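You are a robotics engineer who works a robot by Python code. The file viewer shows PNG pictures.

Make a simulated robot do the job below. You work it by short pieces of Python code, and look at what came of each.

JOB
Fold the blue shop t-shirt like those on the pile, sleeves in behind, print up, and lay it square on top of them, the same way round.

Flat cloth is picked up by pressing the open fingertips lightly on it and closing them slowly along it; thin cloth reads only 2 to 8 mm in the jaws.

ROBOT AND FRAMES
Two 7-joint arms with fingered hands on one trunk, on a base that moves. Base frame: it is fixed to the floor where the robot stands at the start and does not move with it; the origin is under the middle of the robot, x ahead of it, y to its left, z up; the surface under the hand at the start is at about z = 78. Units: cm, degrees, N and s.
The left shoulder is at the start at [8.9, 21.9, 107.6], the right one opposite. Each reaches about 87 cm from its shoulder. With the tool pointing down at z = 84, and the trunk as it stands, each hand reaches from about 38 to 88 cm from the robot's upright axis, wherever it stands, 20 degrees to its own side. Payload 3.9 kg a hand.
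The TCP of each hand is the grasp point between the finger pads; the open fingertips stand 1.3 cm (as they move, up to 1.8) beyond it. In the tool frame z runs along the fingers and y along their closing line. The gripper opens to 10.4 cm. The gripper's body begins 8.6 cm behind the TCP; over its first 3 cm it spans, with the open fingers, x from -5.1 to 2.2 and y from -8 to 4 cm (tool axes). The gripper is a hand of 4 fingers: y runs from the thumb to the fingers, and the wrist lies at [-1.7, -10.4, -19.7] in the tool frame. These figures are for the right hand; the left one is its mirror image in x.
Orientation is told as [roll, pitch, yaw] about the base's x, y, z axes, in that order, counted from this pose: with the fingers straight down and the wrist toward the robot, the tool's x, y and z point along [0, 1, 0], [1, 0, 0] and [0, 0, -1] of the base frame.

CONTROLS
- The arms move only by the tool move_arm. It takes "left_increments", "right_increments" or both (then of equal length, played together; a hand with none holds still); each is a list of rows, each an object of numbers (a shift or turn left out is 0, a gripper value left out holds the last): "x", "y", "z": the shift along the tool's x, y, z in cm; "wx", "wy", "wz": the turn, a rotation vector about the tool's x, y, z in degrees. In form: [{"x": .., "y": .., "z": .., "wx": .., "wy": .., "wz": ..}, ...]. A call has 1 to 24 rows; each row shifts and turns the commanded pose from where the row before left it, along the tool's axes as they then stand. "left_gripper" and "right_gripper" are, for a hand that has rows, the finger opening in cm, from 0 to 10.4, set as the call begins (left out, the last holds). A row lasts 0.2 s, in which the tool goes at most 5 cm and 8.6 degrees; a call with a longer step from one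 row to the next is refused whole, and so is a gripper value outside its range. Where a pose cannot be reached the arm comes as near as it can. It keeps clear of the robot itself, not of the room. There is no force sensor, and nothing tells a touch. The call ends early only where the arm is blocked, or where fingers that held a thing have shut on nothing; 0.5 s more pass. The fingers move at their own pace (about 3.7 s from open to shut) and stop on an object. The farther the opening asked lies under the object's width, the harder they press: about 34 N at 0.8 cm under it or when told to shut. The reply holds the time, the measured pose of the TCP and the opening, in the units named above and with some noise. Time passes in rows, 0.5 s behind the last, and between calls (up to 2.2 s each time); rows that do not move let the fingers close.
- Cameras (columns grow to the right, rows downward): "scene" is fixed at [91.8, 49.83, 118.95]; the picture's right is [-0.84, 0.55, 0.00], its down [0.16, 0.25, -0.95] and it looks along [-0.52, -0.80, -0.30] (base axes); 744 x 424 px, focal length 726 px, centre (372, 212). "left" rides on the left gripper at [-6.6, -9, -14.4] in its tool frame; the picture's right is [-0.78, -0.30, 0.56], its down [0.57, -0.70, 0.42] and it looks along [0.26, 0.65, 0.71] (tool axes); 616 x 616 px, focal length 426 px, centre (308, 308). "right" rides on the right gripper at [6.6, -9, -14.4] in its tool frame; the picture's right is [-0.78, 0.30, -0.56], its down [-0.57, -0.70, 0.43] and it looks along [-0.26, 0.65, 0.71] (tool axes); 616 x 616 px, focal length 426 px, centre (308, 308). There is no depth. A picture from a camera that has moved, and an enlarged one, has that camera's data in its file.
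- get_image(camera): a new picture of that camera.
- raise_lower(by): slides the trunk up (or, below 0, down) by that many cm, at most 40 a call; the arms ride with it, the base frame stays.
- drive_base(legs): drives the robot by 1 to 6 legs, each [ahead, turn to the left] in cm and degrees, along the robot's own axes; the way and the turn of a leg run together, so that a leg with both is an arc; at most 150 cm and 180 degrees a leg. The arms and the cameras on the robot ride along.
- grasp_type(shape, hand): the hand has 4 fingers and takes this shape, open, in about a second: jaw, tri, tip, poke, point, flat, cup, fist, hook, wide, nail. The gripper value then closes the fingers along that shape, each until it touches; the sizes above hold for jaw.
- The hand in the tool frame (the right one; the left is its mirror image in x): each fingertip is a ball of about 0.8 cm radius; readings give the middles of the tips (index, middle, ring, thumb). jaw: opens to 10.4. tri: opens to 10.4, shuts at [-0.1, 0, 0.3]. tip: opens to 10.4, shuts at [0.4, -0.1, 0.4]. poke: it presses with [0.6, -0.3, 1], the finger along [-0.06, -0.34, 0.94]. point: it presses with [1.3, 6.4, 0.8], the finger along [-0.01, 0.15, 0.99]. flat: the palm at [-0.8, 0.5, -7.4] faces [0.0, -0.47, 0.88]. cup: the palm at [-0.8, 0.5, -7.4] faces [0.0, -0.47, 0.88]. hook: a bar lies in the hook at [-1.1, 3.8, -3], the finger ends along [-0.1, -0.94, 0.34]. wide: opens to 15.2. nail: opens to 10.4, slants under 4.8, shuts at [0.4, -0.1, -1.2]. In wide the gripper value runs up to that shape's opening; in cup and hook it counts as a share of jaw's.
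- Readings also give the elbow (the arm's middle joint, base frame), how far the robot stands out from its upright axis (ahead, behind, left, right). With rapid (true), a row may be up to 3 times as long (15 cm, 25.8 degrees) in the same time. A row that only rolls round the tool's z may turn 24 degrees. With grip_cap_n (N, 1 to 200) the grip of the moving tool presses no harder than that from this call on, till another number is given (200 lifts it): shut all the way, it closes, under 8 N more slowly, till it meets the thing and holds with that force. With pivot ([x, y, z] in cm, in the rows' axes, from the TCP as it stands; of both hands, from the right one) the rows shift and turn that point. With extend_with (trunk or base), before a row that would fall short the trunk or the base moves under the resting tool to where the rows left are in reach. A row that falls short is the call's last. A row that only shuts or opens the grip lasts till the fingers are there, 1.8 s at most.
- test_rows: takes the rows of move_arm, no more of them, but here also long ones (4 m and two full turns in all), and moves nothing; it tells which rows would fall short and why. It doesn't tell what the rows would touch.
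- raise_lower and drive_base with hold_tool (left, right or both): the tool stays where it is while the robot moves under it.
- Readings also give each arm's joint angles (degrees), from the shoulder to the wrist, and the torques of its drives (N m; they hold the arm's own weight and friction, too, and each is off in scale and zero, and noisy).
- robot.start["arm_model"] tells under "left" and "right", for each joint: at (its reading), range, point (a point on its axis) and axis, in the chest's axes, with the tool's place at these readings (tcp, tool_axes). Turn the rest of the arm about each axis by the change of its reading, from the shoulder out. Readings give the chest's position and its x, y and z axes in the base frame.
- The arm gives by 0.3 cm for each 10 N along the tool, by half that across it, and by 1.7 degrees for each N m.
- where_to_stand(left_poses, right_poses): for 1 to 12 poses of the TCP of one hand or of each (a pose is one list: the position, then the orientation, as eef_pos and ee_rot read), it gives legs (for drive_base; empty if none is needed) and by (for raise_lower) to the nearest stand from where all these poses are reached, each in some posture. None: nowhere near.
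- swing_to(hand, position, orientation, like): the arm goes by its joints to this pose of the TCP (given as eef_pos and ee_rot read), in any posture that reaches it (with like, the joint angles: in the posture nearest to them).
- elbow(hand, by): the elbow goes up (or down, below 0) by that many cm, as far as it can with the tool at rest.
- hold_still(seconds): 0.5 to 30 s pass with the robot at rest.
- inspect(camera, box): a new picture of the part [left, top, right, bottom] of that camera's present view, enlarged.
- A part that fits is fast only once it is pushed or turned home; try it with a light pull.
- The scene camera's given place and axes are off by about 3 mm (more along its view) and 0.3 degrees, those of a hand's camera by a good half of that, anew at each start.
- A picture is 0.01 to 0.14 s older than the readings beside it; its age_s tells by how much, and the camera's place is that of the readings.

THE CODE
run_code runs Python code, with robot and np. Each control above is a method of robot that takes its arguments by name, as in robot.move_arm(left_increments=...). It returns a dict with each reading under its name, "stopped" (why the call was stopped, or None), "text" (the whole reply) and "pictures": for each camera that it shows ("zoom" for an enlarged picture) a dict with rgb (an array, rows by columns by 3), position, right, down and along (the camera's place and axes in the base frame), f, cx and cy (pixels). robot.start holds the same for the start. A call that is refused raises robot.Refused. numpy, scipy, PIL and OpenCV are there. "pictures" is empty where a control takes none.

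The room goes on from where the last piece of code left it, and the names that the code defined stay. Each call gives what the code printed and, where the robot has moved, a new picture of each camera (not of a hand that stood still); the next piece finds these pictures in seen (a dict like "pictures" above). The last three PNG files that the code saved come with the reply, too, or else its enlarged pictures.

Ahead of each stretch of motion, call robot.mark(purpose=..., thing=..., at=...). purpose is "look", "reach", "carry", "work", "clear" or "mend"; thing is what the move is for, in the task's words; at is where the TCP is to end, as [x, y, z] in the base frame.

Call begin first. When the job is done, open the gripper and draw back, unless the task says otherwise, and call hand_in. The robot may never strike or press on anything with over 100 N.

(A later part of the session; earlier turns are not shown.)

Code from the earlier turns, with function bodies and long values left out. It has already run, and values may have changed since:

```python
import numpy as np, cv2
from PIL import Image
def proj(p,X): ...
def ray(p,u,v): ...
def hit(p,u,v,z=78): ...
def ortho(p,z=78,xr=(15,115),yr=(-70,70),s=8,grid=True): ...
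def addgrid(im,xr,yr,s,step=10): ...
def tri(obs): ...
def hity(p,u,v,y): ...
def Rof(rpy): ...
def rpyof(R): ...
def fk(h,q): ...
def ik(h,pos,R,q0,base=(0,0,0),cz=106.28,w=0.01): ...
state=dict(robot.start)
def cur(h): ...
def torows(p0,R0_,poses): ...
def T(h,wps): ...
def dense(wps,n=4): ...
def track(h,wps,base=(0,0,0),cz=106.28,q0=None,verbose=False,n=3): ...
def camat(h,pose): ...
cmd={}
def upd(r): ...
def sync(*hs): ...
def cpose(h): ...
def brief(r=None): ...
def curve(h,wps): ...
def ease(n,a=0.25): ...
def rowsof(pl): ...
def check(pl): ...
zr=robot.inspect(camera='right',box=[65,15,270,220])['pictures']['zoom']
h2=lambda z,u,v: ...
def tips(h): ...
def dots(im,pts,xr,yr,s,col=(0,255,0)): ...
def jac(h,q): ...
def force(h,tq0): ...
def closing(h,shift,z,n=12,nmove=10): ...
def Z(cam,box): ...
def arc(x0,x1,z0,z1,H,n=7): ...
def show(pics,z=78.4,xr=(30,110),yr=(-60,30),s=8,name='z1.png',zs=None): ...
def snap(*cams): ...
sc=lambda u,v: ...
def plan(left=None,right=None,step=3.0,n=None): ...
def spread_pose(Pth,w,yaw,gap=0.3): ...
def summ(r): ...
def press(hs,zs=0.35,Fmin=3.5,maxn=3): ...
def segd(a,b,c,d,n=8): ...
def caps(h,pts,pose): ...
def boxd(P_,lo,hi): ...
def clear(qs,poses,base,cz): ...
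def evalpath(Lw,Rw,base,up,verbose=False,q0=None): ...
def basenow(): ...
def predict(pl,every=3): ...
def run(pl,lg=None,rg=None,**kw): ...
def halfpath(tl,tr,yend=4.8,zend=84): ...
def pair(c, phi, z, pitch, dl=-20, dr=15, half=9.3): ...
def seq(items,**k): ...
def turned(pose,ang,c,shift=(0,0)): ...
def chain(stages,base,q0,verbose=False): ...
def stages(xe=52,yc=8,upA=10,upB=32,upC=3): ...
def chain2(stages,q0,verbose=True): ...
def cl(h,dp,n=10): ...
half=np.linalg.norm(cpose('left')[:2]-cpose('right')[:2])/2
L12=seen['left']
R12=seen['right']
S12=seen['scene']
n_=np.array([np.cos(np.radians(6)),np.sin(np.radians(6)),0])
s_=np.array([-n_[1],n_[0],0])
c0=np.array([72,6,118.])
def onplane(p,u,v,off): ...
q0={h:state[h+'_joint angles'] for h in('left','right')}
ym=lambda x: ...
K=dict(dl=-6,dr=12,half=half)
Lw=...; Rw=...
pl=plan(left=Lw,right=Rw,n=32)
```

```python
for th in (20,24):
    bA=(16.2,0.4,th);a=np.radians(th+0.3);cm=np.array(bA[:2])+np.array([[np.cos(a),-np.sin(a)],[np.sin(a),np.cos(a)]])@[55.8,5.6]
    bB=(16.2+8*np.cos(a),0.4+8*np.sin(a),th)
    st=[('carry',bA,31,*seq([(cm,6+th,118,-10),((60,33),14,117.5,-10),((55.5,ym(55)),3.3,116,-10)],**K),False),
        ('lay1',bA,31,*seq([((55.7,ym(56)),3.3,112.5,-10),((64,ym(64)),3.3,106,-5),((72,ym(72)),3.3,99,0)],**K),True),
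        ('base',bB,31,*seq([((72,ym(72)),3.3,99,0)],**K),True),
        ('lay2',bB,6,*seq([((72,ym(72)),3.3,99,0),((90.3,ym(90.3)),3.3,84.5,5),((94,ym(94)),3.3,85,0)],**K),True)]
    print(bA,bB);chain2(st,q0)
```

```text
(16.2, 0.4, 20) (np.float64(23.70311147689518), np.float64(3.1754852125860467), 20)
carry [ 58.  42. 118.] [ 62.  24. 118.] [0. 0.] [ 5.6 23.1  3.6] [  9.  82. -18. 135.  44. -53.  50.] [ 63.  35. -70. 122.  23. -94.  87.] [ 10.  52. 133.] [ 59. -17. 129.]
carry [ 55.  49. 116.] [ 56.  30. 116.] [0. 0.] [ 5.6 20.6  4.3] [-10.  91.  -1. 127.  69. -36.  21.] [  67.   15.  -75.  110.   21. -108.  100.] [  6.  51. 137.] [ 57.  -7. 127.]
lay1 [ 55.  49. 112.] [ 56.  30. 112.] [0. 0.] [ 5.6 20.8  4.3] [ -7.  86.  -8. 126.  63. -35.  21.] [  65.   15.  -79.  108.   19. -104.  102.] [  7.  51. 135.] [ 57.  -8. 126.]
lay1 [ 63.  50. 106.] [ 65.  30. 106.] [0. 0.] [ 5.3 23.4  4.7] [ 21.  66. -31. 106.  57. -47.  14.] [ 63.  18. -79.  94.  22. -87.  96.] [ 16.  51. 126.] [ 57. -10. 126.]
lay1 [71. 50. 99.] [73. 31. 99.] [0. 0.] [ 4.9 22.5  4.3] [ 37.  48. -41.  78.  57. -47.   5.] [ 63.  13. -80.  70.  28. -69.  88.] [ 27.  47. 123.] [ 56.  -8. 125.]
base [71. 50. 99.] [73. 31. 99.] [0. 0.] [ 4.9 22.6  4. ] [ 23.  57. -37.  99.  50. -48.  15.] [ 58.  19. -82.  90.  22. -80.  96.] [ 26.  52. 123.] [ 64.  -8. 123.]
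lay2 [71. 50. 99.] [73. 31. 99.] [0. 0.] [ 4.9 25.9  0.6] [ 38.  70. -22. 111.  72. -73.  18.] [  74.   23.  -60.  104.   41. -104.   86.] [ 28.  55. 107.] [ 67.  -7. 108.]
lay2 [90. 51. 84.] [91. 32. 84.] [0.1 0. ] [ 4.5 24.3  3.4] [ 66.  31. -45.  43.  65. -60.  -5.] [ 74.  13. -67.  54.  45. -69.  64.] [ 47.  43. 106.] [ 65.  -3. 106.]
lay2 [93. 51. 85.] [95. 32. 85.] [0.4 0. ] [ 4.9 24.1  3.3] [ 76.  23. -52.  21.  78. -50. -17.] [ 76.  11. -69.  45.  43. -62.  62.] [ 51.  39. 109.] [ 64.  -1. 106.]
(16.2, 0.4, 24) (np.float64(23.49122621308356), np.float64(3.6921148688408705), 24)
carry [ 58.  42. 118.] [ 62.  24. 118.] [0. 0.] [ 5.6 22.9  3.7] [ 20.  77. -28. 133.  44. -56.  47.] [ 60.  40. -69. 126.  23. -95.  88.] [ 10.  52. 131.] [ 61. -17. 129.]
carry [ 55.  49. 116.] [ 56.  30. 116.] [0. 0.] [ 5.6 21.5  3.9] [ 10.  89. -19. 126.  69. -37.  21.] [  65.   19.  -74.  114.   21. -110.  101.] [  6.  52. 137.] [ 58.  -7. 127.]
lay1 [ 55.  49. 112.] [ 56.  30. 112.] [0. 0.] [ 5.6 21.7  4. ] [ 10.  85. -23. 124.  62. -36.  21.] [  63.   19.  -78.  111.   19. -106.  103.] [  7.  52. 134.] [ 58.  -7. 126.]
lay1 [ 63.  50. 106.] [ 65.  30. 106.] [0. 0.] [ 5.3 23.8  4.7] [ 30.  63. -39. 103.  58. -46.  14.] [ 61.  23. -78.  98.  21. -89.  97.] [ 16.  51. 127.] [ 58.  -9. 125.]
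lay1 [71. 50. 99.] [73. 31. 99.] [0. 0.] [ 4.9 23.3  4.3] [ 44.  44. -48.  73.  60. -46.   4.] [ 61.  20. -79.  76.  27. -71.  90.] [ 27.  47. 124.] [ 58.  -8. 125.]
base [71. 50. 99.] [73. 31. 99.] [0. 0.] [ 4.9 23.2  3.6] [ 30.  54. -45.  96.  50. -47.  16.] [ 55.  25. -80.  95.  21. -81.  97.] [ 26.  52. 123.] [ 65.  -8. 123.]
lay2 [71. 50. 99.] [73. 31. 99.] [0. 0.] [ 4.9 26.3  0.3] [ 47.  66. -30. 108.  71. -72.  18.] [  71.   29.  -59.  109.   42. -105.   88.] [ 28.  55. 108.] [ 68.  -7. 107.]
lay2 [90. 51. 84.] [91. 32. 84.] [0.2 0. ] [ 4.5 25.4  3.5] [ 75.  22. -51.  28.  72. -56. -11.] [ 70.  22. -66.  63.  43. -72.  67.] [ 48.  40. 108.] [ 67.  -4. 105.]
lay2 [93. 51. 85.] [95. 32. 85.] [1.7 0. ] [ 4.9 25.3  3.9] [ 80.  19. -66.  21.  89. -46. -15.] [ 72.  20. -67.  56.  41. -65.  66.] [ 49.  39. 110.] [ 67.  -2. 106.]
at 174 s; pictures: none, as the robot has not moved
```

```python
robot.mark(purpose='carry',thing='folded blue t-shirt',at=[70,15.5,118])
keep={h:cmd[h] for h in cmd}
r=upd(robot.elbow(hand='left',by=-11));sync();brief()
r=upd(robot.drive_base(legs=[[0,19]]));sync();brief();print(basenow())
Lw,Rw=seq([((61,33),13,117.5,-10),((55.8,ym(55)),3.3,116.5,-10)],**K)
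pl=plan(left=Lw,right=Rw,n=14);check(pl);predict(pl,3)
```

```text
t 175.1 stopped None base [16.08, 0.24, -0.3] chest [16.24, 0.3, 137.37]
left [71.0, 15.65, 118.09] [0.0, -10.0, -4.6] w 0.0 q [20.6, 38.8, -25.9, 131.5, 17.1, -88.5, 44.0] tq [10.48, 6.73, 7.23, 4.66, -1.52, 0.41, 0.09] el [36.3, 38.8, 116.68]
right [73.02, -3.74, 118.14] [0.0, -10.2, 13.8] w 0.0 q [56.7, 54.8, -62.6, 125.0, 30.8, -72.9, 70.6] tq [12.69, 4.49, 8.9, 2.11, -1.04, 0.09, -0.09] el [45.92, -40.3, 131.1]
t 177.0 stopped None base [16.37, 0.13, 18.6] chest [16.29, 0.27, 137.37]
left [63.15, 32.51, 118.11] [0.1, -10.1, 14.2] w 0.0 q [20.6, 39.0, -25.9, 131.6, 17.1, -88.4, 44.1] tq [10.59, 6.03, 7.38, 4.61, -1.49, 0.31, 0.06] el [22.8, 43.3, 116.81]
right [71.33, 14.76, 118.09] [0.0, -10.2, 32.7] w 0.0 q [56.6, 54.8, -62.6, 125.0, 30.7, -72.8, 70.6] tq [12.51, 5.43, 8.96, 2.21, -1.08, 0.07, -0.08] el [57.5, -28.59, 131.11]
((16.29, 0.27, np.float64(18.505610501703842)), 31.090000000000003)
left 14 rows, max step 1.62 2.12
right 14 rows, max step 1.86 1.98
every row is in reach
left fingertips at the last pose, as now bent (base frame): [[55.8, 48.4, 116.1], [55.9, 50.2, 116.3], [53.8, 52.2, 122.8], [53.9, 49.1, 116.0]]
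right fingertips at the last pose, as now bent (base frame): [[56.7, 30.5, 116.1], [57.0, 28.7, 116.3], [55.6, 26.3, 122.7], [54.9, 29.3, 116.0]]
2 [0. 0.] clr [ 5.4 21.6 11.7] qL [ 17.  41. -21. 133.  21. -86.  40.] qR [ 59.  49. -65. 124.  28. -78.  75.] el [ 21.  44. 117.] [ 58. -26. 130.]
5 [0. 0.] clr [ 5.1 22.7 10.9] qL [ 10.  45. -11. 133.  30. -80.  32.] qR [ 62.  39. -69. 122.  25. -87.  82.] el [ 17.  45. 117.] [ 59. -21. 129.]
8 [0. 0.] clr [ 5.1 23.2 10.6] qL [  4.  47.  -1. 132.  40. -76.  21.] qR [ 65.  28. -72. 118.  23. -97.  89.] el [ 14.  45. 118.] [ 59. -15. 128.]
11 [0. 0.] clr [ 5.5 21.5  7. ] qL [ -1.  48.   8. 129.  52. -73.   7.] qR [  68.   17.  -75.  111.   22. -105.   97.] el [ 11.  45. 118.] [ 57.  -9. 128.]
13 [0. 0.] clr [ 5.6 20.5  5.2] qL [ -2.  49.  11. 127.  57. -72.   2.] qR [  68.   13.  -75.  109.   22. -107.   99.] el [ 11.  45. 119.] [ 57.  -8. 128.]
least clearance (arms, chest, room) [ 5.1 20.5  5.2]
at 178 s; pictures: scene, right, left
```

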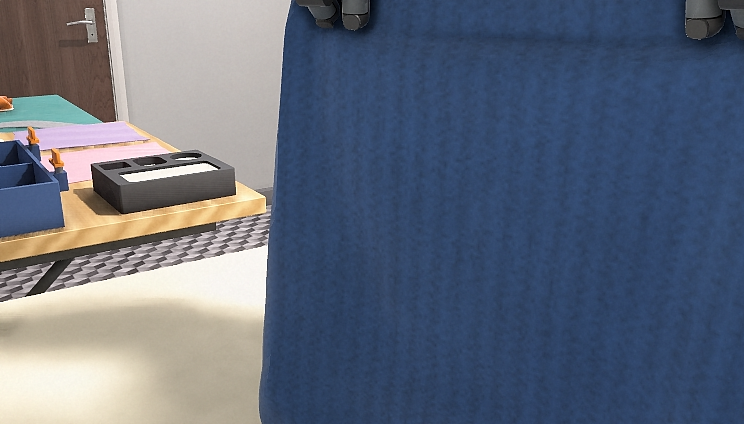

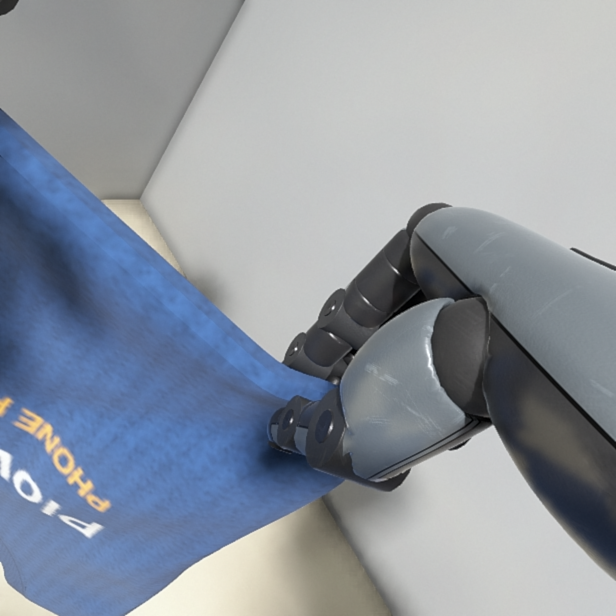

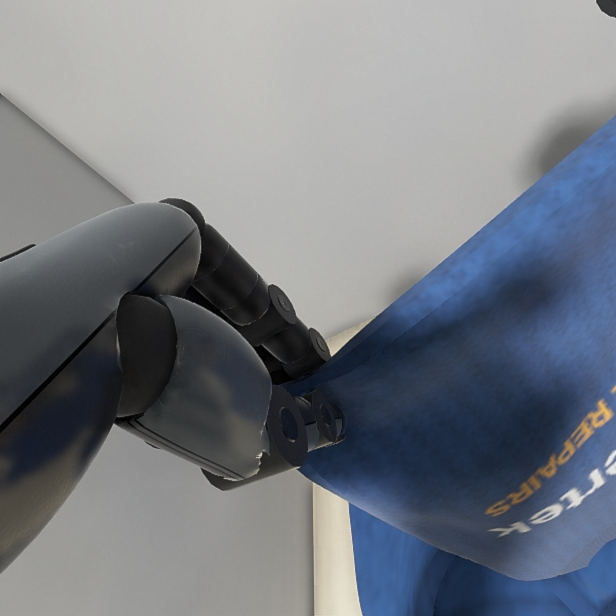

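```python
Lw,Rw=seq([((61,33),13,118,-10),((56,ym(55)),3.3,117,-8)],**K)
robot.mark(purpose='carry',thing='folded blue t-shirt',at=Rw[-1][:3])
pl=plan(left=Lw,right=Rw,n=16);check(pl)
r=run(pl);brief()
a,b=snap('left','right')
Image.fromarray(np.hstack([ortho(p,z=80.9,xr=(45,106),yr=(15,64),s=12) for p in (a,b)])).save('z1.png')
```

```text
left 16 rows, max step 1.41 1.87
right 16 rows, max step 1.62 1.78
every row is in reach
left fingertips at the last pose, as now bent (base frame): [[56.0, 48.4, 116.6], [56.1, 50.2, 116.8], [54.2, 52.2, 123.4], [54.1, 49.2, 116.5]]
right fingertips at the last pose, as now bent (base frame): [[56.9, 30.5, 116.6], [57.2, 28.7, 116.8], [56.0, 26.4, 123.3], [55.1, 29.3, 116.5]]
t 182.0 stopped None base [16.36, 0.13, 18.7] chest [16.2, 0.45, 137.37]
left [55.36, 49.19, 116.93] [0.0, -7.8, -2.7] w 0.0 q [0.0, 50.5, 10.2, 126.6, 57.7, -74.5, 3.4] tq [8.55, 13.74, 8.58, 3.87, -1.31, 0.86, 0.05] el [11.3, 46.1, 119.41]
right [56.46, 29.8, 116.99] [-0.3, -8.0, 15.2] w 0.0 q [68.5, 12.9, -73.3, 108.0, 24.4, -107.4, 98.0] tq [11.31, 1.38, 7.87, 3.18, -0.95, -0.37, -0.09] el [56.61, -7.2, 127.89]
at 183 s; pictures: scene, right, left, z1.png
```

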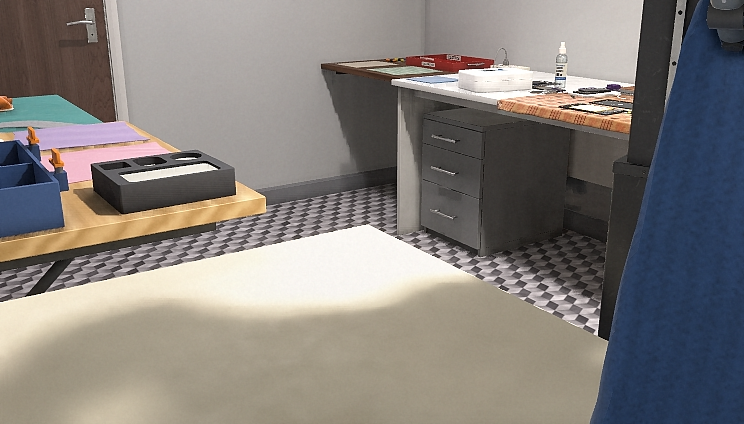

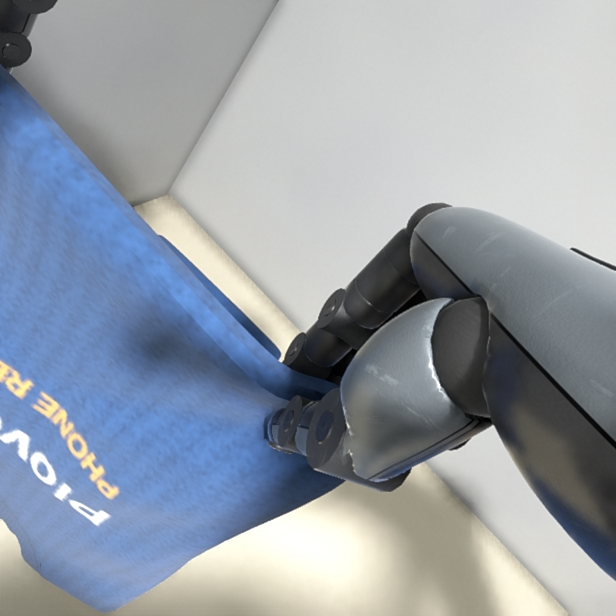

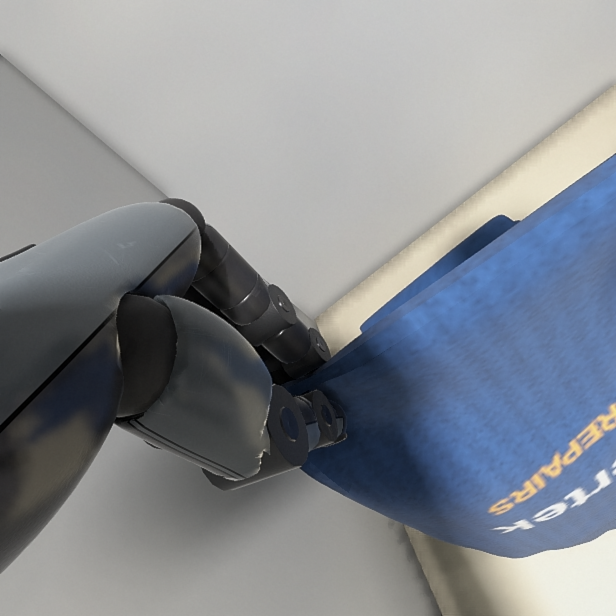

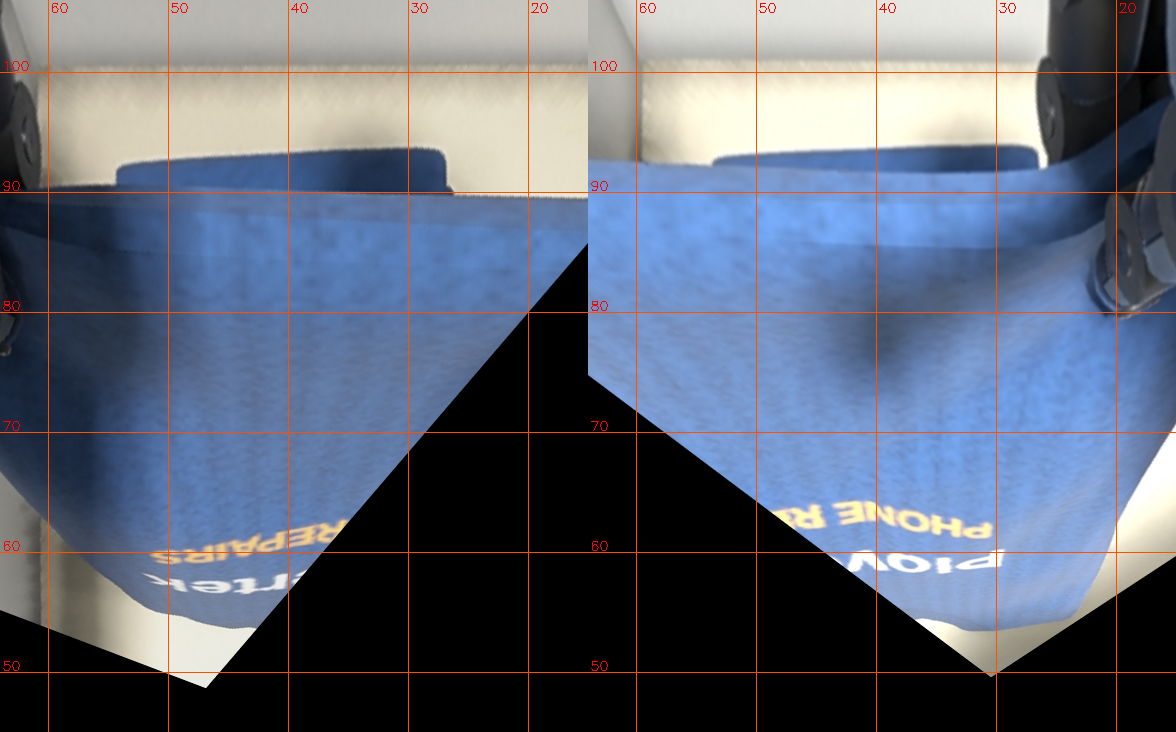

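```python
ym=lambda x:39.95+0.058*(x-76)
Lw,Rw=seq([((56.3,ym(56)),3.3,113.5,-8),((58.5,ym(58)),3.3,111,-7),((65,ym(65)),3.3,106,-5),((73,ym(73)),3.3,99.8,-3)],**K)
robot.mark(purpose='carry',thing='folded blue t-shirt onto the pile',at=Rw[-1][:3])
pl=plan(left=Lw,right=Rw,n=17);check(pl);predict(pl,4)
```

```text
left 17 rows, max step 1.93 0.67
right 17 rows, max step 1.93 0.67
every row is in reach
left fingertips at the last pose, as now bent (base frame): [[73.0, 48.8, 99.3], [73.0, 50.6, 99.5], [71.8, 52.6, 106.3], [71.1, 49.6, 99.4]]
right fingertips at the last pose, as now bent (base frame): [[73.8, 30.9, 99.4], [74.2, 29.2, 99.6], [73.5, 27.0, 106.2], [72.1, 29.6, 99.5]]
3 [0. 0.] clr [ 5.5 21.9  5.7] qL [ -2.  48.   5. 125.  53. -70.   2.] qR [  65.   15.  -77.  107.   21. -103.  100.] el [ 11.  45. 118.] [ 56.  -9. 126.]
7 [0. 0.] clr [ 5.3 23.1  5.4] qL [  9.  45.  -6. 111.  48. -66.   1.] qR [ 64.  17. -79.  98.  22. -91.  96.] el [ 16.  45. 117.] [ 57. -10. 126.]
11 [0. 0.] clr [ 5.2 23.   5. ] qL [ 19.  40. -14.  95.  45. -62.  -2.] qR [ 63.  16. -80.  85.  23. -79.  93.] el [ 22.  44. 117.] [ 56. -10. 126.]
15 [0. 0.] clr [ 5.1 22.5  4.8] qL [ 28.  35. -18.  80.  44. -57.  -5.] qR [ 64.  13. -81.  72.  25. -69.  89.] el [ 27.  43. 118.] [ 56.  -8. 125.]
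16 [0. 0.] clr [ 5.1 22.5  4.8] qL [ 29.  34. -19.  78.  44. -56.  -5.] qR [ 64.  13. -81.  70.  25. -68.  89.] el [ 27.  43. 118.] [ 56.  -8. 125.]
least clearance (arms, chest, room) [ 5.1 21.3  4.8]
at 183 s; pictures: scene
```

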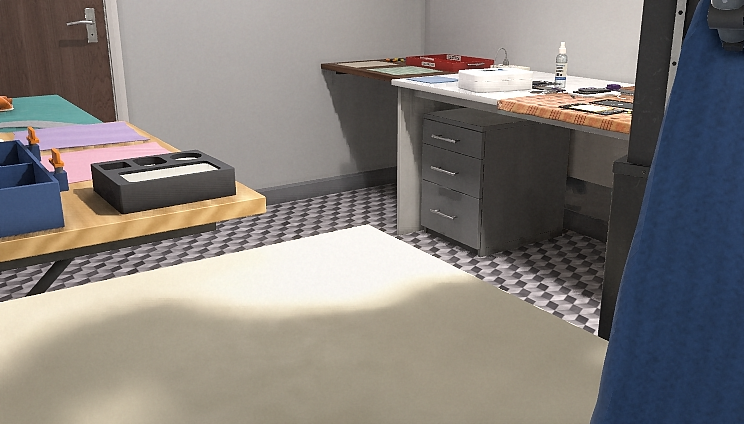

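```python
r=run(pl);brief()
a,b=snap('left','right')
Image.fromarray(np.hstack([ortho(p,z=82,xr=(45,106),yr=(15,64),s=12) for p in (a,b)])).save('z1.png')
```

```text
t 187.0 stopped None base [16.36, 0.13, 18.7] chest [16.25, 0.37, 137.32]
left [72.36, 49.62, 99.74] [0.0, -2.9, -2.7] w 0.0 q [28.6, 35.1, -19.3, 78.2, 45.0, -56.2, -5.3] tq [14.26, 12.22, 7.91, 5.68, -1.01, 0.93, 0.01] el [27.09, 42.7, 117.88]
right [73.59, 30.17, 99.82] [-0.1, -3.4, 15.5] w 0.0 q [64.0, 12.9, -81.5, 70.3, 25.0, -68.4, 89.1] tq [14.67, 2.18, 7.3, 2.52, -0.9, -0.13, -0.13] el [55.69, -8.19, 125.29]
at 187 s; pictures: scene, right, left, z1.png
```

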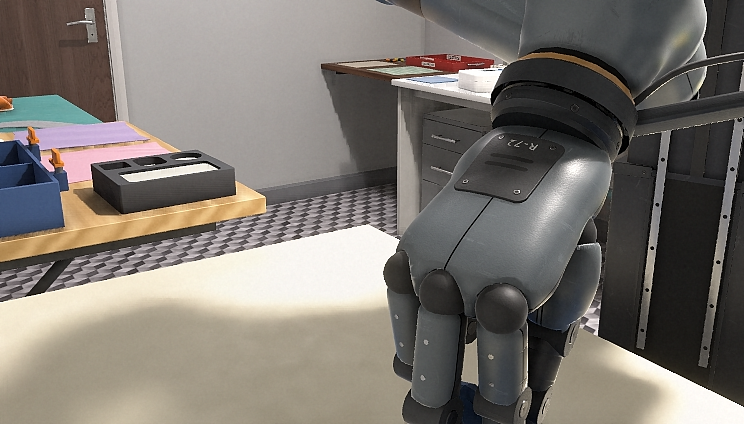

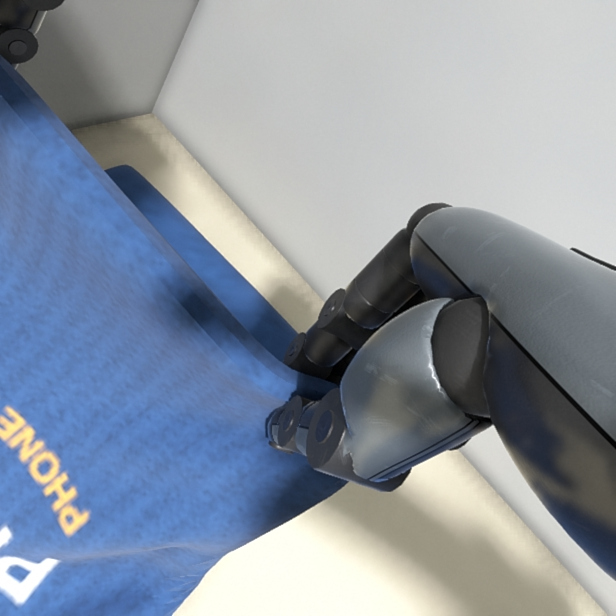

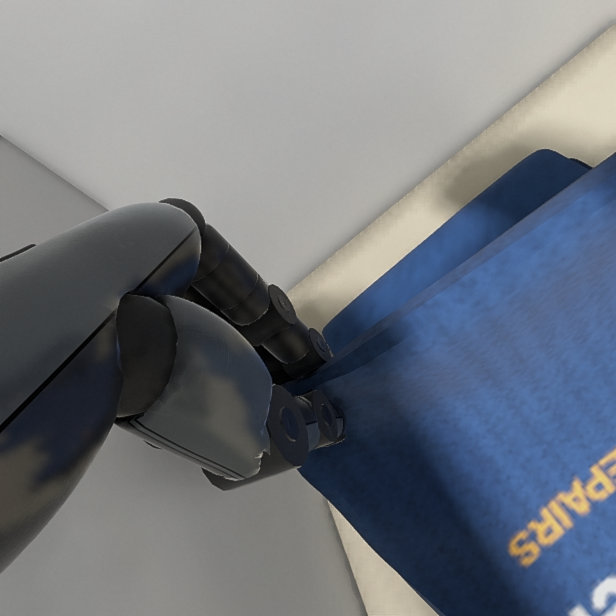

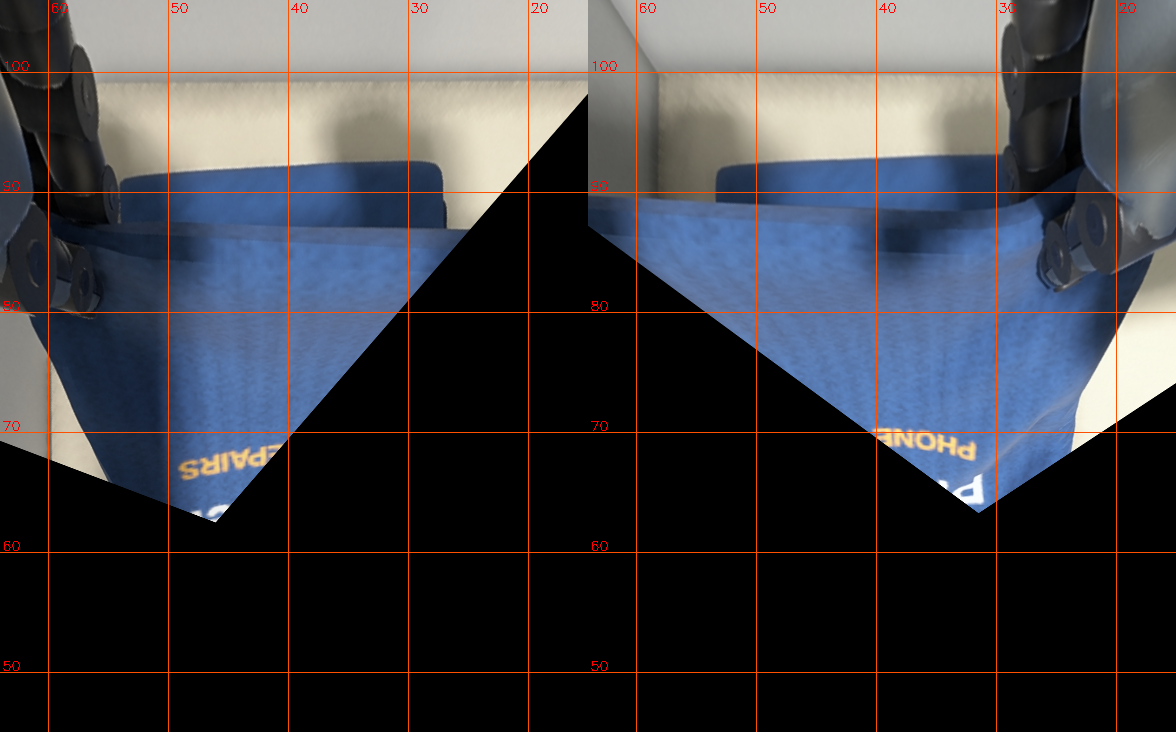

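```python
brief()
print(K, ym(82), ym(90))
print(state.keys())
```

```text
t 187.0 stopped None base [16.36, 0.13, 18.7] chest [16.25, 0.37, 137.32]
left [72.36, 49.62, 99.74] [0.0, -2.9, -2.7] w 0.0 q [28.6, 35.1, -19.3, 78.2, 45.0, -56.2, -5.3] tq [14.26, 12.22, 7.91, 5.68, -1.01, 0.93, 0.01] el [27.09, 42.7, 117.88]
right [73.59, 30.17, 99.82] [-0.1, -3.4, 15.5] w 0.0 q [64.0, 12.9, -81.5, 70.3, 25.0, -68.4, 89.1] tq [14.67, 2.18, 7.3, 2.52, -0.9, -0.13, -0.13] el [55.69, -8.19, 125.29]
{'dl': -6, 'dr': 12, 'half': np.float64(9.7510255870857)} 40.298 40.762
dict_keys(['stopped', 'text', 'time', 'left_eef_pos', 'left_ee_rot', 'left_gripper_width', 'left_shape', 'left_fingertips', 'left_joint angles', 'left_joint torques', 'left_elbow', 'right_eef_pos', 'right_ee_rot', 'right_gripper_width', 'right_shape', 'right_fingertips', 'right_joint angles', 'right_joint torques', 'right_elbow', 'trunk travel left (down, up)', 'robot x, y, heading', 'stands out', 'chest position', 'chest axes', 'pictures', 'arm_model', "right joints allow a turn about the tool's z of", "left joints allow a turn about the tool's z of", 'left hand out of reach, approached as far as the arm can'])
at 187 s; pictures: none, as the robot has not moved
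```

```python
pl_,pr_,ps_=snap('left','right','scene')
Image.fromarray(np.hstack([pl_['rgb'],pr_['rgb']])).save('a.png')
Image.fromarray(ps_['rgb']).save('b.png')
print(state['trunk travel left (down, up)'], state['stands out'])
```

```text
[-82.6, 11.4] [74.0, 24.0, 44.0, 29.0]
at 187 s; pictures: a.png, b.png
```

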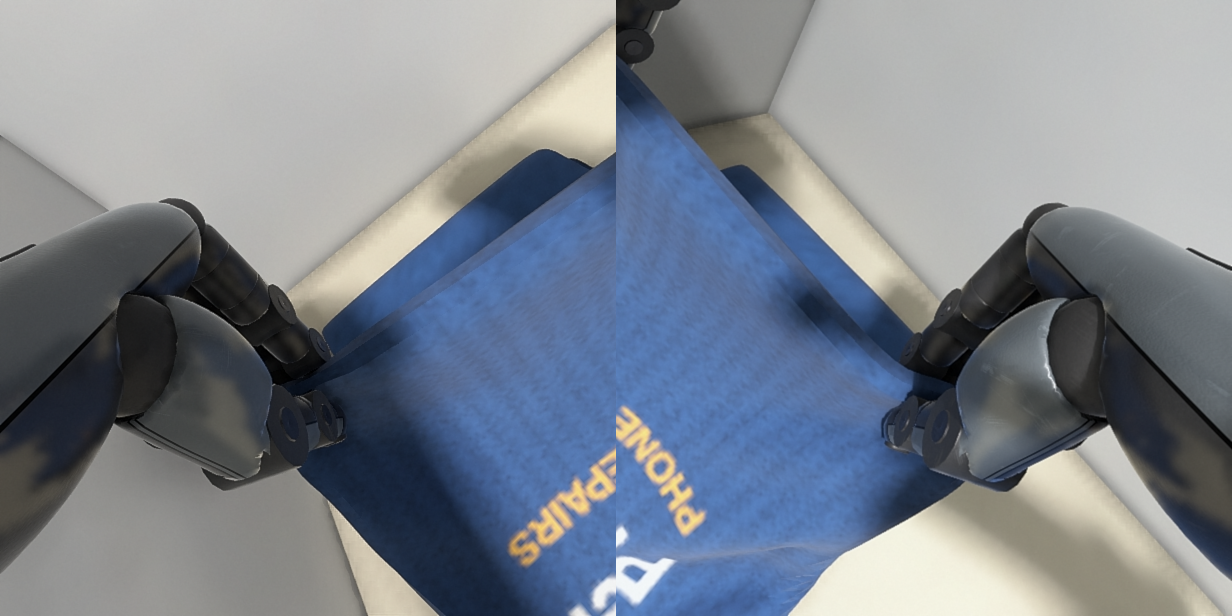

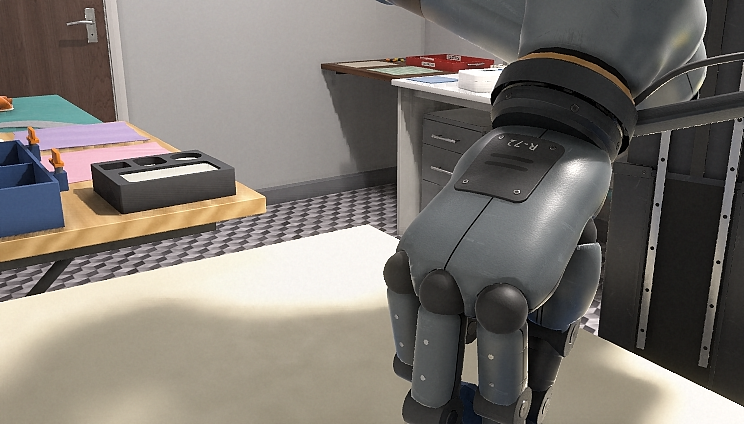

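```python
base,up=basenow();print(base,up)
def simseq(steps,q=None):
    q=q or {h:np.array(state[h+'_joint angles'],float) for h in('left','right')}
    for (b,u,P) in steps:
        pts={};es=[]
        for h in q:
            q[h],e,pts[h]=ik(h,P[h][:3],Rof(P[h][3:]),q[h],b,106.28+u);es.append(e)
        d=clear(pts,P,b,106.28+u)
        print(np.round(b,1),round(u,1),np.round(P['left'][:3],1),np.round(es,1),'clr',np.round(d,1),'qL',q['left'].round(0),'qR',q['right'].round(0),'el',pts['left'][3].round(0),pts['right'][3].round(0))
    return q
P0={h:cpose(h) for h in('left','right')}
def bfwd(d): return (base[0]+d*np.cos(np.radians(base[2])),base[1]+d*np.sin(np.radians(base[2])),base[2])
st=[(bfwd(d),up,P0) for d in(2,4,6,8)]+[(bfwd(8),up-u,P0) for u in(4,8,12,16,20,25)]
for it in [((77,ym(77)),3.3,96,-2),((82,ym(82)),3.3,92,0),((85,ym(85)),3.3,89,1),((88,ym(88)),3.3,86,3),((90.3,ym(90.3)),3.3,84,5),((94,ym(94)),3.3,84,5),((94,ym(94)),3.3,92,0)]:
    a,b=pair(*it,**K);st.append((bfwd(8),up-25,{'left':a,'right':b}))
q=simseq(st)
```

```text
(16.25, 0.37, np.float64(18.54910173817621)) 31.039999999999992
[18.1  1.  18.5] 31.0 [72.4 49.5 99.8] [0. 0.] clr [ 5.1 22.4  4.8] qL [ 25.  36. -18.  84.  44. -57.  -3.] qR [ 63.  15. -82.  76.  24. -71.  91.] el [ 27.  44. 117.] [ 58.  -9. 125.]
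[20.   1.6 18.5] 31.0 [72.4 49.5 99.8] [0. 0.] clr [ 5.1 22.2  4.8] qL [ 21.  37. -17.  89.  43. -58.  -2.] qR [ 61.  16. -82.  81.  22. -74.  93.] el [ 27.  44. 117.] [ 60.  -9. 124.]
[21.9  2.3 18.5] 31.0 [72.4 49.5 99.8] [0. 0.] clr [ 5.1 22.1  4.8] qL [ 17.  38. -16.  94.  42. -59.  -1.] qR [ 60.  17. -82.  85.  21. -77.  95.] el [ 27.  45. 116.] [ 62.  -9. 124.]
[23.8  2.9 18.5] 31.0 [72.4 49.5 99.8] [0. 0.] clr [ 5.1 22.1  4.8] qL [ 13.  39. -15.  99.  41. -59.   1.] qR [ 59.  18. -83.  89.  20. -79.  96.] el [ 27.  46. 116.] [ 64.  -9. 124.]
[23.8  2.9 18.5] 27.0 [72.4 49.5 99.8] [0. 0.] clr [ 5.1 22.9  4.8] qL [ 14.  41. -13. 103.  43. -64.   2.] qR [ 61.  20. -80.  94.  22. -83.  94.] el [ 27.  46. 113.] [ 64.  -9. 121.]
[23.8  2.9 18.5] 23.0 [72.4 49.5 99.8] [0. 0.] clr [ 5.1 23.7  4.8] qL [ 16.  43. -11. 107.  45. -69.   4.] qR [ 63.  21. -77.  97.  25. -87.  93.] el [ 27.  47. 110.] [ 65. -10. 118.]
[23.8  2.9 18.5] 19.0 [72.4 49.5 99.8] [0. 0.] clr [ 5.1 24.5  4.8] qL [ 19.  45.  -9. 109.  47. -74.   6.] qR [ 66.  22. -73. 100.  28. -91.  91.] el [ 28.  48. 107.] [ 66.  -9. 116.]
[23.8  2.9 18.5] 15.0 [72.4 49.5 99.8] [0. 0.] clr [ 5.1 25.1  4.8] qL [ 22.  46.  -7. 111.  50. -78.   7.] qR [ 69.  23. -69. 102.  32. -95.  89.] el [ 29.  49. 104.] [ 66.  -9. 113.]
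[23.8  2.9 18.5] 11.0 [72.4 49.5 99.8] [0. 0.] clr [ 5.1 25.5  4.8] qL [ 26.  48.  -6. 111.  53. -83.   9.] qR [ 71.  23. -66. 103.  35. -98.  88.] el [ 31.  50. 101.] [ 67.  -9. 111.]
[23.8  2.9 18.5] 6.0 [72.4 49.5 99.8] [0. 0.] clr [ 5.1 25.8  4.8] qL [ 31.  49.  -4. 111.  56. -88.  10.] qR [  75.   23.  -61.  103.   39. -102.   86.] el [32. 51. 98.] [ 67.  -8. 108.]
[23.8  2.9 18.5] 6.0 [76.4 49.7 96. ] [0. 0.] clr [ 5.1 26.   4.6] qL [ 35.  46. -11. 102.  53. -83.   8.] qR [ 73.  23. -64.  97.  38. -95.  82.] el [35. 50. 98.] [ 67.  -8. 107.]
[23.8  2.9 18.5] 6.0 [81.4 50.  92. ] [0. 0.] clr [ 4.9 25.7  4.3] qL [ 42.  41. -17.  88.  50. -78.   4.] qR [ 73.  22. -65.  85.  38. -86.  77.] el [39. 48. 99.] [ 67.  -8. 106.]
[23.8  2.9 18.5] 6.0 [84.4 50.2 89. ] [0. 0.] clr [ 4.8 25.3  4.1] qL [ 46.  37. -21.  77.  49. -73.   2.] qR [ 72.  20. -67.  77.  39. -79.  74.] el [41. 46. 99.] [ 66.  -7. 106.]
[23.8  2.9 18.5] 6.0 [87.4 50.4 86. ] [0. 0.] clr [ 4.7 24.7  4. ] qL [ 53.  33. -25.  62.  49. -69.  -2.] qR [ 73.  16. -68.  65.  41. -73.  69.] el [ 44.  44. 101.] [ 65.  -5. 106.]
[23.8  2.9 18.5] 6.0 [89.7 50.5 84. ] [0. 0.] clr [ 4.5 24.   3.9] qL [ 60.  28. -28.  46.  51. -65.  -8.] qR [ 75.  11. -68.  52.  45. -68.  64.] el [ 48.  42. 103.] [ 64.  -3. 106.]
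[23.8  2.9 18.5] 6.0 [93.4 50.7 84. ] [1.1 0.1] clr [ 4.5 22.9  4.3] qL [ 75.  23. -50.  21.  74. -54. -15.] qR [ 81.   1. -71.  28.  54. -59.  53.] el [ 52.  38. 109.] [ 62.   2. 108.]
[23.8  2.9 18.5] 6.0 [93.4 50.7 92. ] [0. 0.] clr [ 4.9 24.8  3.6] qL [ 75.  33. -48.  38.  72. -58.  -7.] qR [ 82.  13. -68.  49.  49. -68.  61.] el [ 50.  42. 110.] [ 65.  -2. 110.]
at 187 s; pictures: none, as the robot has not moved
```

```python
robot.mark(purpose='carry',thing='blue shop t-shirt',at=[90.3,40.8,84])
r=robot.drive_base(legs=[[8,0]],hold_tool='both');upd(r);sync();brief()
print(r['text'][:300])
```

```text
t 189.6 stopped None base [23.4, 3.24, 18.4] chest [23.63, 2.89, 137.35]
left [72.16, 49.57, 99.84] [0.1, -3.0, -2.7] w 0.0 q [12.7, 39.2, -15.5, 99.3, 41.2, -59.0, 0.7] tq [11.79, 11.29, 8.14, 5.64, -1.13, 0.81, 0.04] el [26.39, 45.6, 115.69]
right [73.33, 30.2, 99.85] [0.0, -3.0, 15.5] w 0.0 q [58.9, 18.1, -82.9, 88.9, 19.4, -79.2, 96.0] tq [13.46, 0.49, 7.69, 3.08, -0.91, -0.33, -0.11] el [63.32, -9.12, 123.61]
time: 189.6
left_eef_pos: [72.16, 49.57, 99.84]
left_ee_rot: [0.1, -3.0, -2.7]
left_gripper_width: 0.0
left_shape: tri
left_fingertips: [[-0.7, 0.64, 0.51], [1.08, 0.57, 0.28], [2.97, -0.37, -6.52], [0.02, -1.28, 0.28]]
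left_joint angles: [12.7, 39.2, -15.5, 99.3, 41.2, -59.0, 0.7]
left_joint torque
at 190 s; pictures: scene
```

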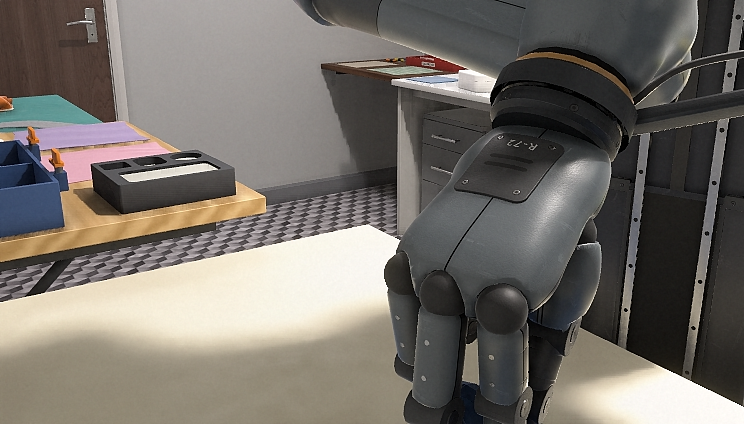

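```python
r=robot.raise_lower(by=-25,hold_tool='both');upd(r);sync();brief()
print(r['text'][:200])
```

```text
t 194.4 stopped None base [23.39, 3.24, 18.4] chest [23.69, 2.89, 112.61]
left [72.19, 49.55, 99.86] [0.0, -3.1, -2.6] w 0.0 q [30.7, 49.7, -4.1, 111.4, 56.6, -87.7, 10.4] tq [12.3, 12.9, 8.76, 3.6, -1.15, 0.8, 0.01] el [31.99, 50.68, 98.82]
right [73.37, 30.23, 99.91] [0.2, -2.9, 15.5] w 0.0 q [75.1, 22.6, -61.1, 103.2, 38.9, -102.1, 85.4] tq [13.9, 2.91, 8.33, 1.87, -0.98, -0.16, -0.12] el [66.7, -7.71, 108.31]
time: 194.4
left_eef_pos: [72.19, 49.55, 99.86]
left_ee_rot: [0.0, -3.1, -2.6]
left_gripper_width: 0.0
left_shape: tri
left_fingertips: [[-0.7, 0.64, 0.51], [1.08, 0.57, 0.28], [2.97, -0.37, -6.52], [
at 195 s; pictures: scene
```

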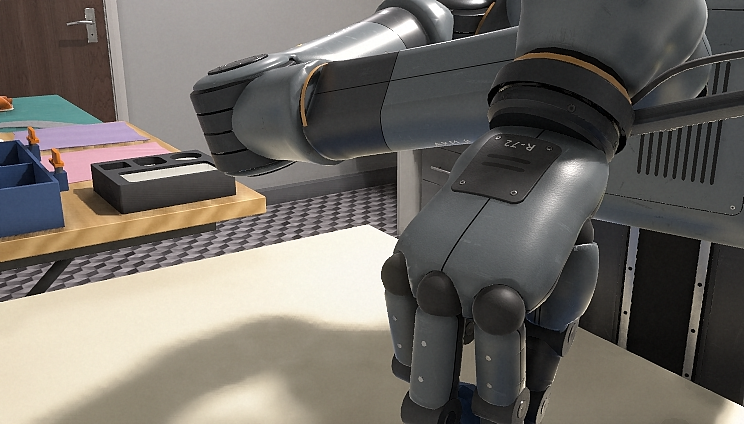

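```python
Lw,Rw=seq([((81,ym(81)),3.3,92.3,0),((87.5,ym(87.5)),3.3,86.2,3)],**K)
pl=plan(left=Lw,right=Rw,step=2.2)
predict(pl,2);check(pl)
```

```text
1 [0. 0.] clr [ 5.  26.   4.7] qL [ 33.  48.  -8. 107.  55. -85.   9.] qR [ 74.  23. -62. 100.  38. -98.  84.] el [33. 50. 99.] [ 67.  -8. 108.]
3 [0. 0.] clr [ 5.  25.8  4.5] qL [ 37.  45. -13.  98.  52. -81.   7.] qR [ 73.  23. -64.  93.  38. -92.  81.] el [36. 49. 99.] [ 67.  -8. 107.]
5 [0. 0.] clr [ 4.9 25.5  4.3] qL [ 42.  41. -18.  87.  50. -77.   4.] qR [ 72.  22. -66.  84.  38. -85.  77.] el [39. 48. 99.] [ 66.  -8. 106.]
7 [0. 0.] clr [ 4.8 25.   4.1] qL [ 48.  36. -23.  73.  49. -72.   1.] qR [ 72.  19. -67.  73.  40. -78.  73.] el [ 42.  46. 100.] [ 66.  -7. 106.]
9 [0. 0.] clr [ 4.7 24.7  4. ] qL [ 52.  33. -25.  64.  49. -69.  -2.] qR [ 72.  16. -68.  66.  41. -73.  70.] el [ 44.  45. 101.] [ 65.  -5. 106.]
least clearance (arms, chest, room) [ 4.7 24.7  4. ]
left 10 rows, max step 2.48 0.81
right 10 rows, max step 2.47 0.81
every row is in reach
left fingertips at the last pose, as now bent (base frame): [[87.5, 49.6, 85.6], [87.6, 51.4, 85.8], [87.0, 53.4, 92.7], [85.6, 50.4, 85.9]]
right fingertips at the last pose, as now bent (base frame): [[88.4, 31.6, 85.6], [88.7, 29.8, 85.8], [88.7, 27.9, 92.6], [86.6, 30.3, 85.9]]
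at 195 s; pictures: scene
```

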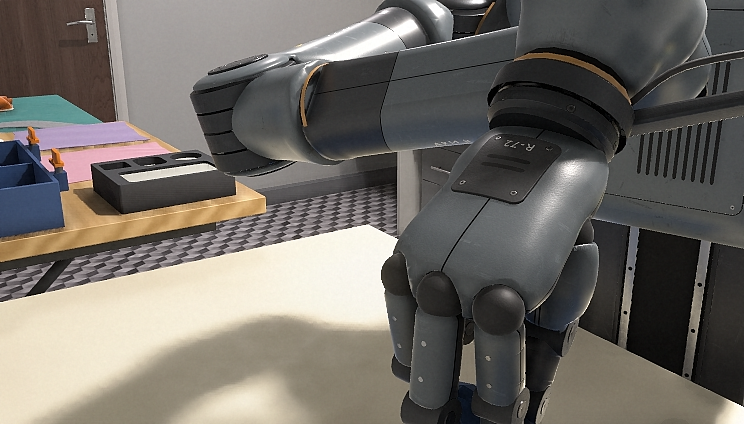

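```python
robot.mark(purpose='carry',thing='blue shop t-shirt',at=[87.5,40.6,86.2])
r=run(pl);brief()
pL,pR=snap('left','right')
show([pL,pR],z=82.0,xr=(50,100),yr=(15,62),s=12,name='z1.png')
```

```text
t 197.2 stopped None base [23.39, 3.24, 18.4] chest [23.7, 2.89, 112.61]
left [86.93, 50.32, 86.13] [0.1, 3.0, -2.6] w 0.0 q [51.6, 33.4, -25.3, 64.1, 48.9, -68.9, -1.6] tq [17.47, 12.03, 7.2, 5.11, -1.29, 0.76, 0.06] el [43.81, 44.6, 100.71]
right [88.05, 30.82, 86.15] [-0.2, 2.9, 15.3] w 0.0 q [71.6, 15.9, -66.4, 65.7, 39.5, -74.1, 69.2] tq [16.84, 4.31, 6.85, 1.76, -1.06, -0.17, -0.12] el [65.2, -5.3, 105.29]
at 198 s; pictures: scene, right, left, z1.png
```

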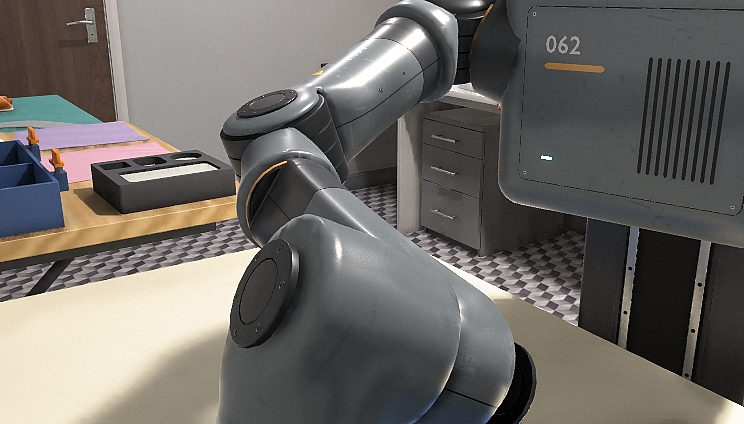

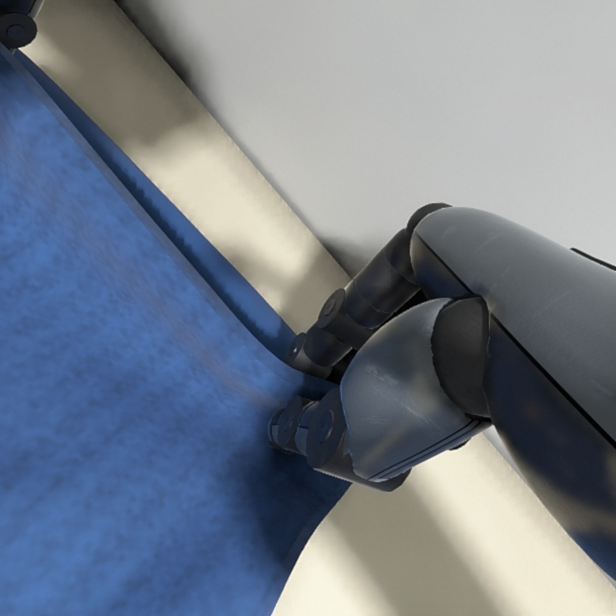

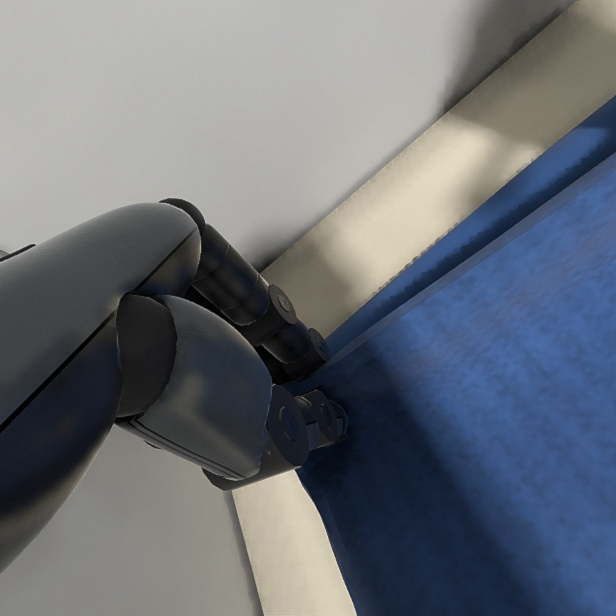

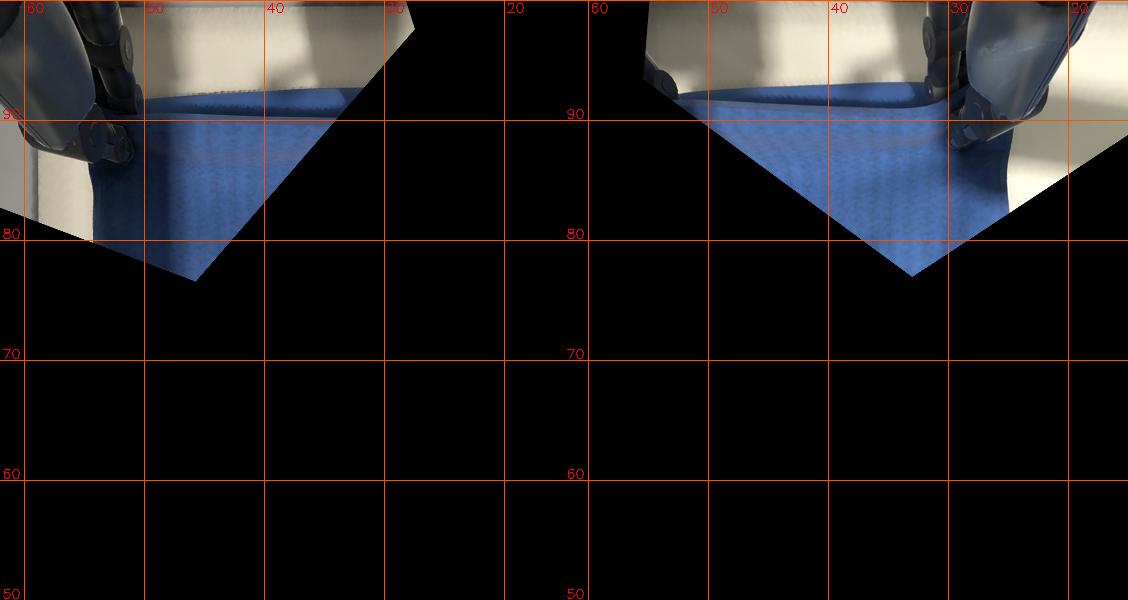

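```python
print(pl_['position'],pr_['position'])
for z in(81.5,82,83,84,86,88,90):
    a=hit(pl_,517,552,z);b=hit(pr_,80,522,z)
    print(z,np.round(a,1),np.round(b,1),round(np.linalg.norm(np.array(a)-np.array(b)),1))
show([pl_,pr_],z=82.0,xr=(50,100),yr=(15,62),s=12,name='z1.png')
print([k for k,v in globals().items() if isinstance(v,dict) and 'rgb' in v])
```

```text
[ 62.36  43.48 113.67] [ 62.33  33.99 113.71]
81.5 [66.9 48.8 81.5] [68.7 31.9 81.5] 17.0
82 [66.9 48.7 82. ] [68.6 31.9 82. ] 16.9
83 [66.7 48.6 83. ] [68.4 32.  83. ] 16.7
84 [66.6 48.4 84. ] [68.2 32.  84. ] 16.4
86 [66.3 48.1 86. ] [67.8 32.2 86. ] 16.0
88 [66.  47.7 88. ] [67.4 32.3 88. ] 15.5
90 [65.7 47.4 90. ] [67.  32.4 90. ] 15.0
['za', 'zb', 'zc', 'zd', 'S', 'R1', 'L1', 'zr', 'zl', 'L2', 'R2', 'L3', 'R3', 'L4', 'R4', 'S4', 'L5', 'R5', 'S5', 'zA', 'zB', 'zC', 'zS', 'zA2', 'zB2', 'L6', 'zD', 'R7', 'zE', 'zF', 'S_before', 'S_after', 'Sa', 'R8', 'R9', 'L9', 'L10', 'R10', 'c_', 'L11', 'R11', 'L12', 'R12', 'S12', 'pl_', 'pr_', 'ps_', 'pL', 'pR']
at 198 s; pictures: z1.png
```

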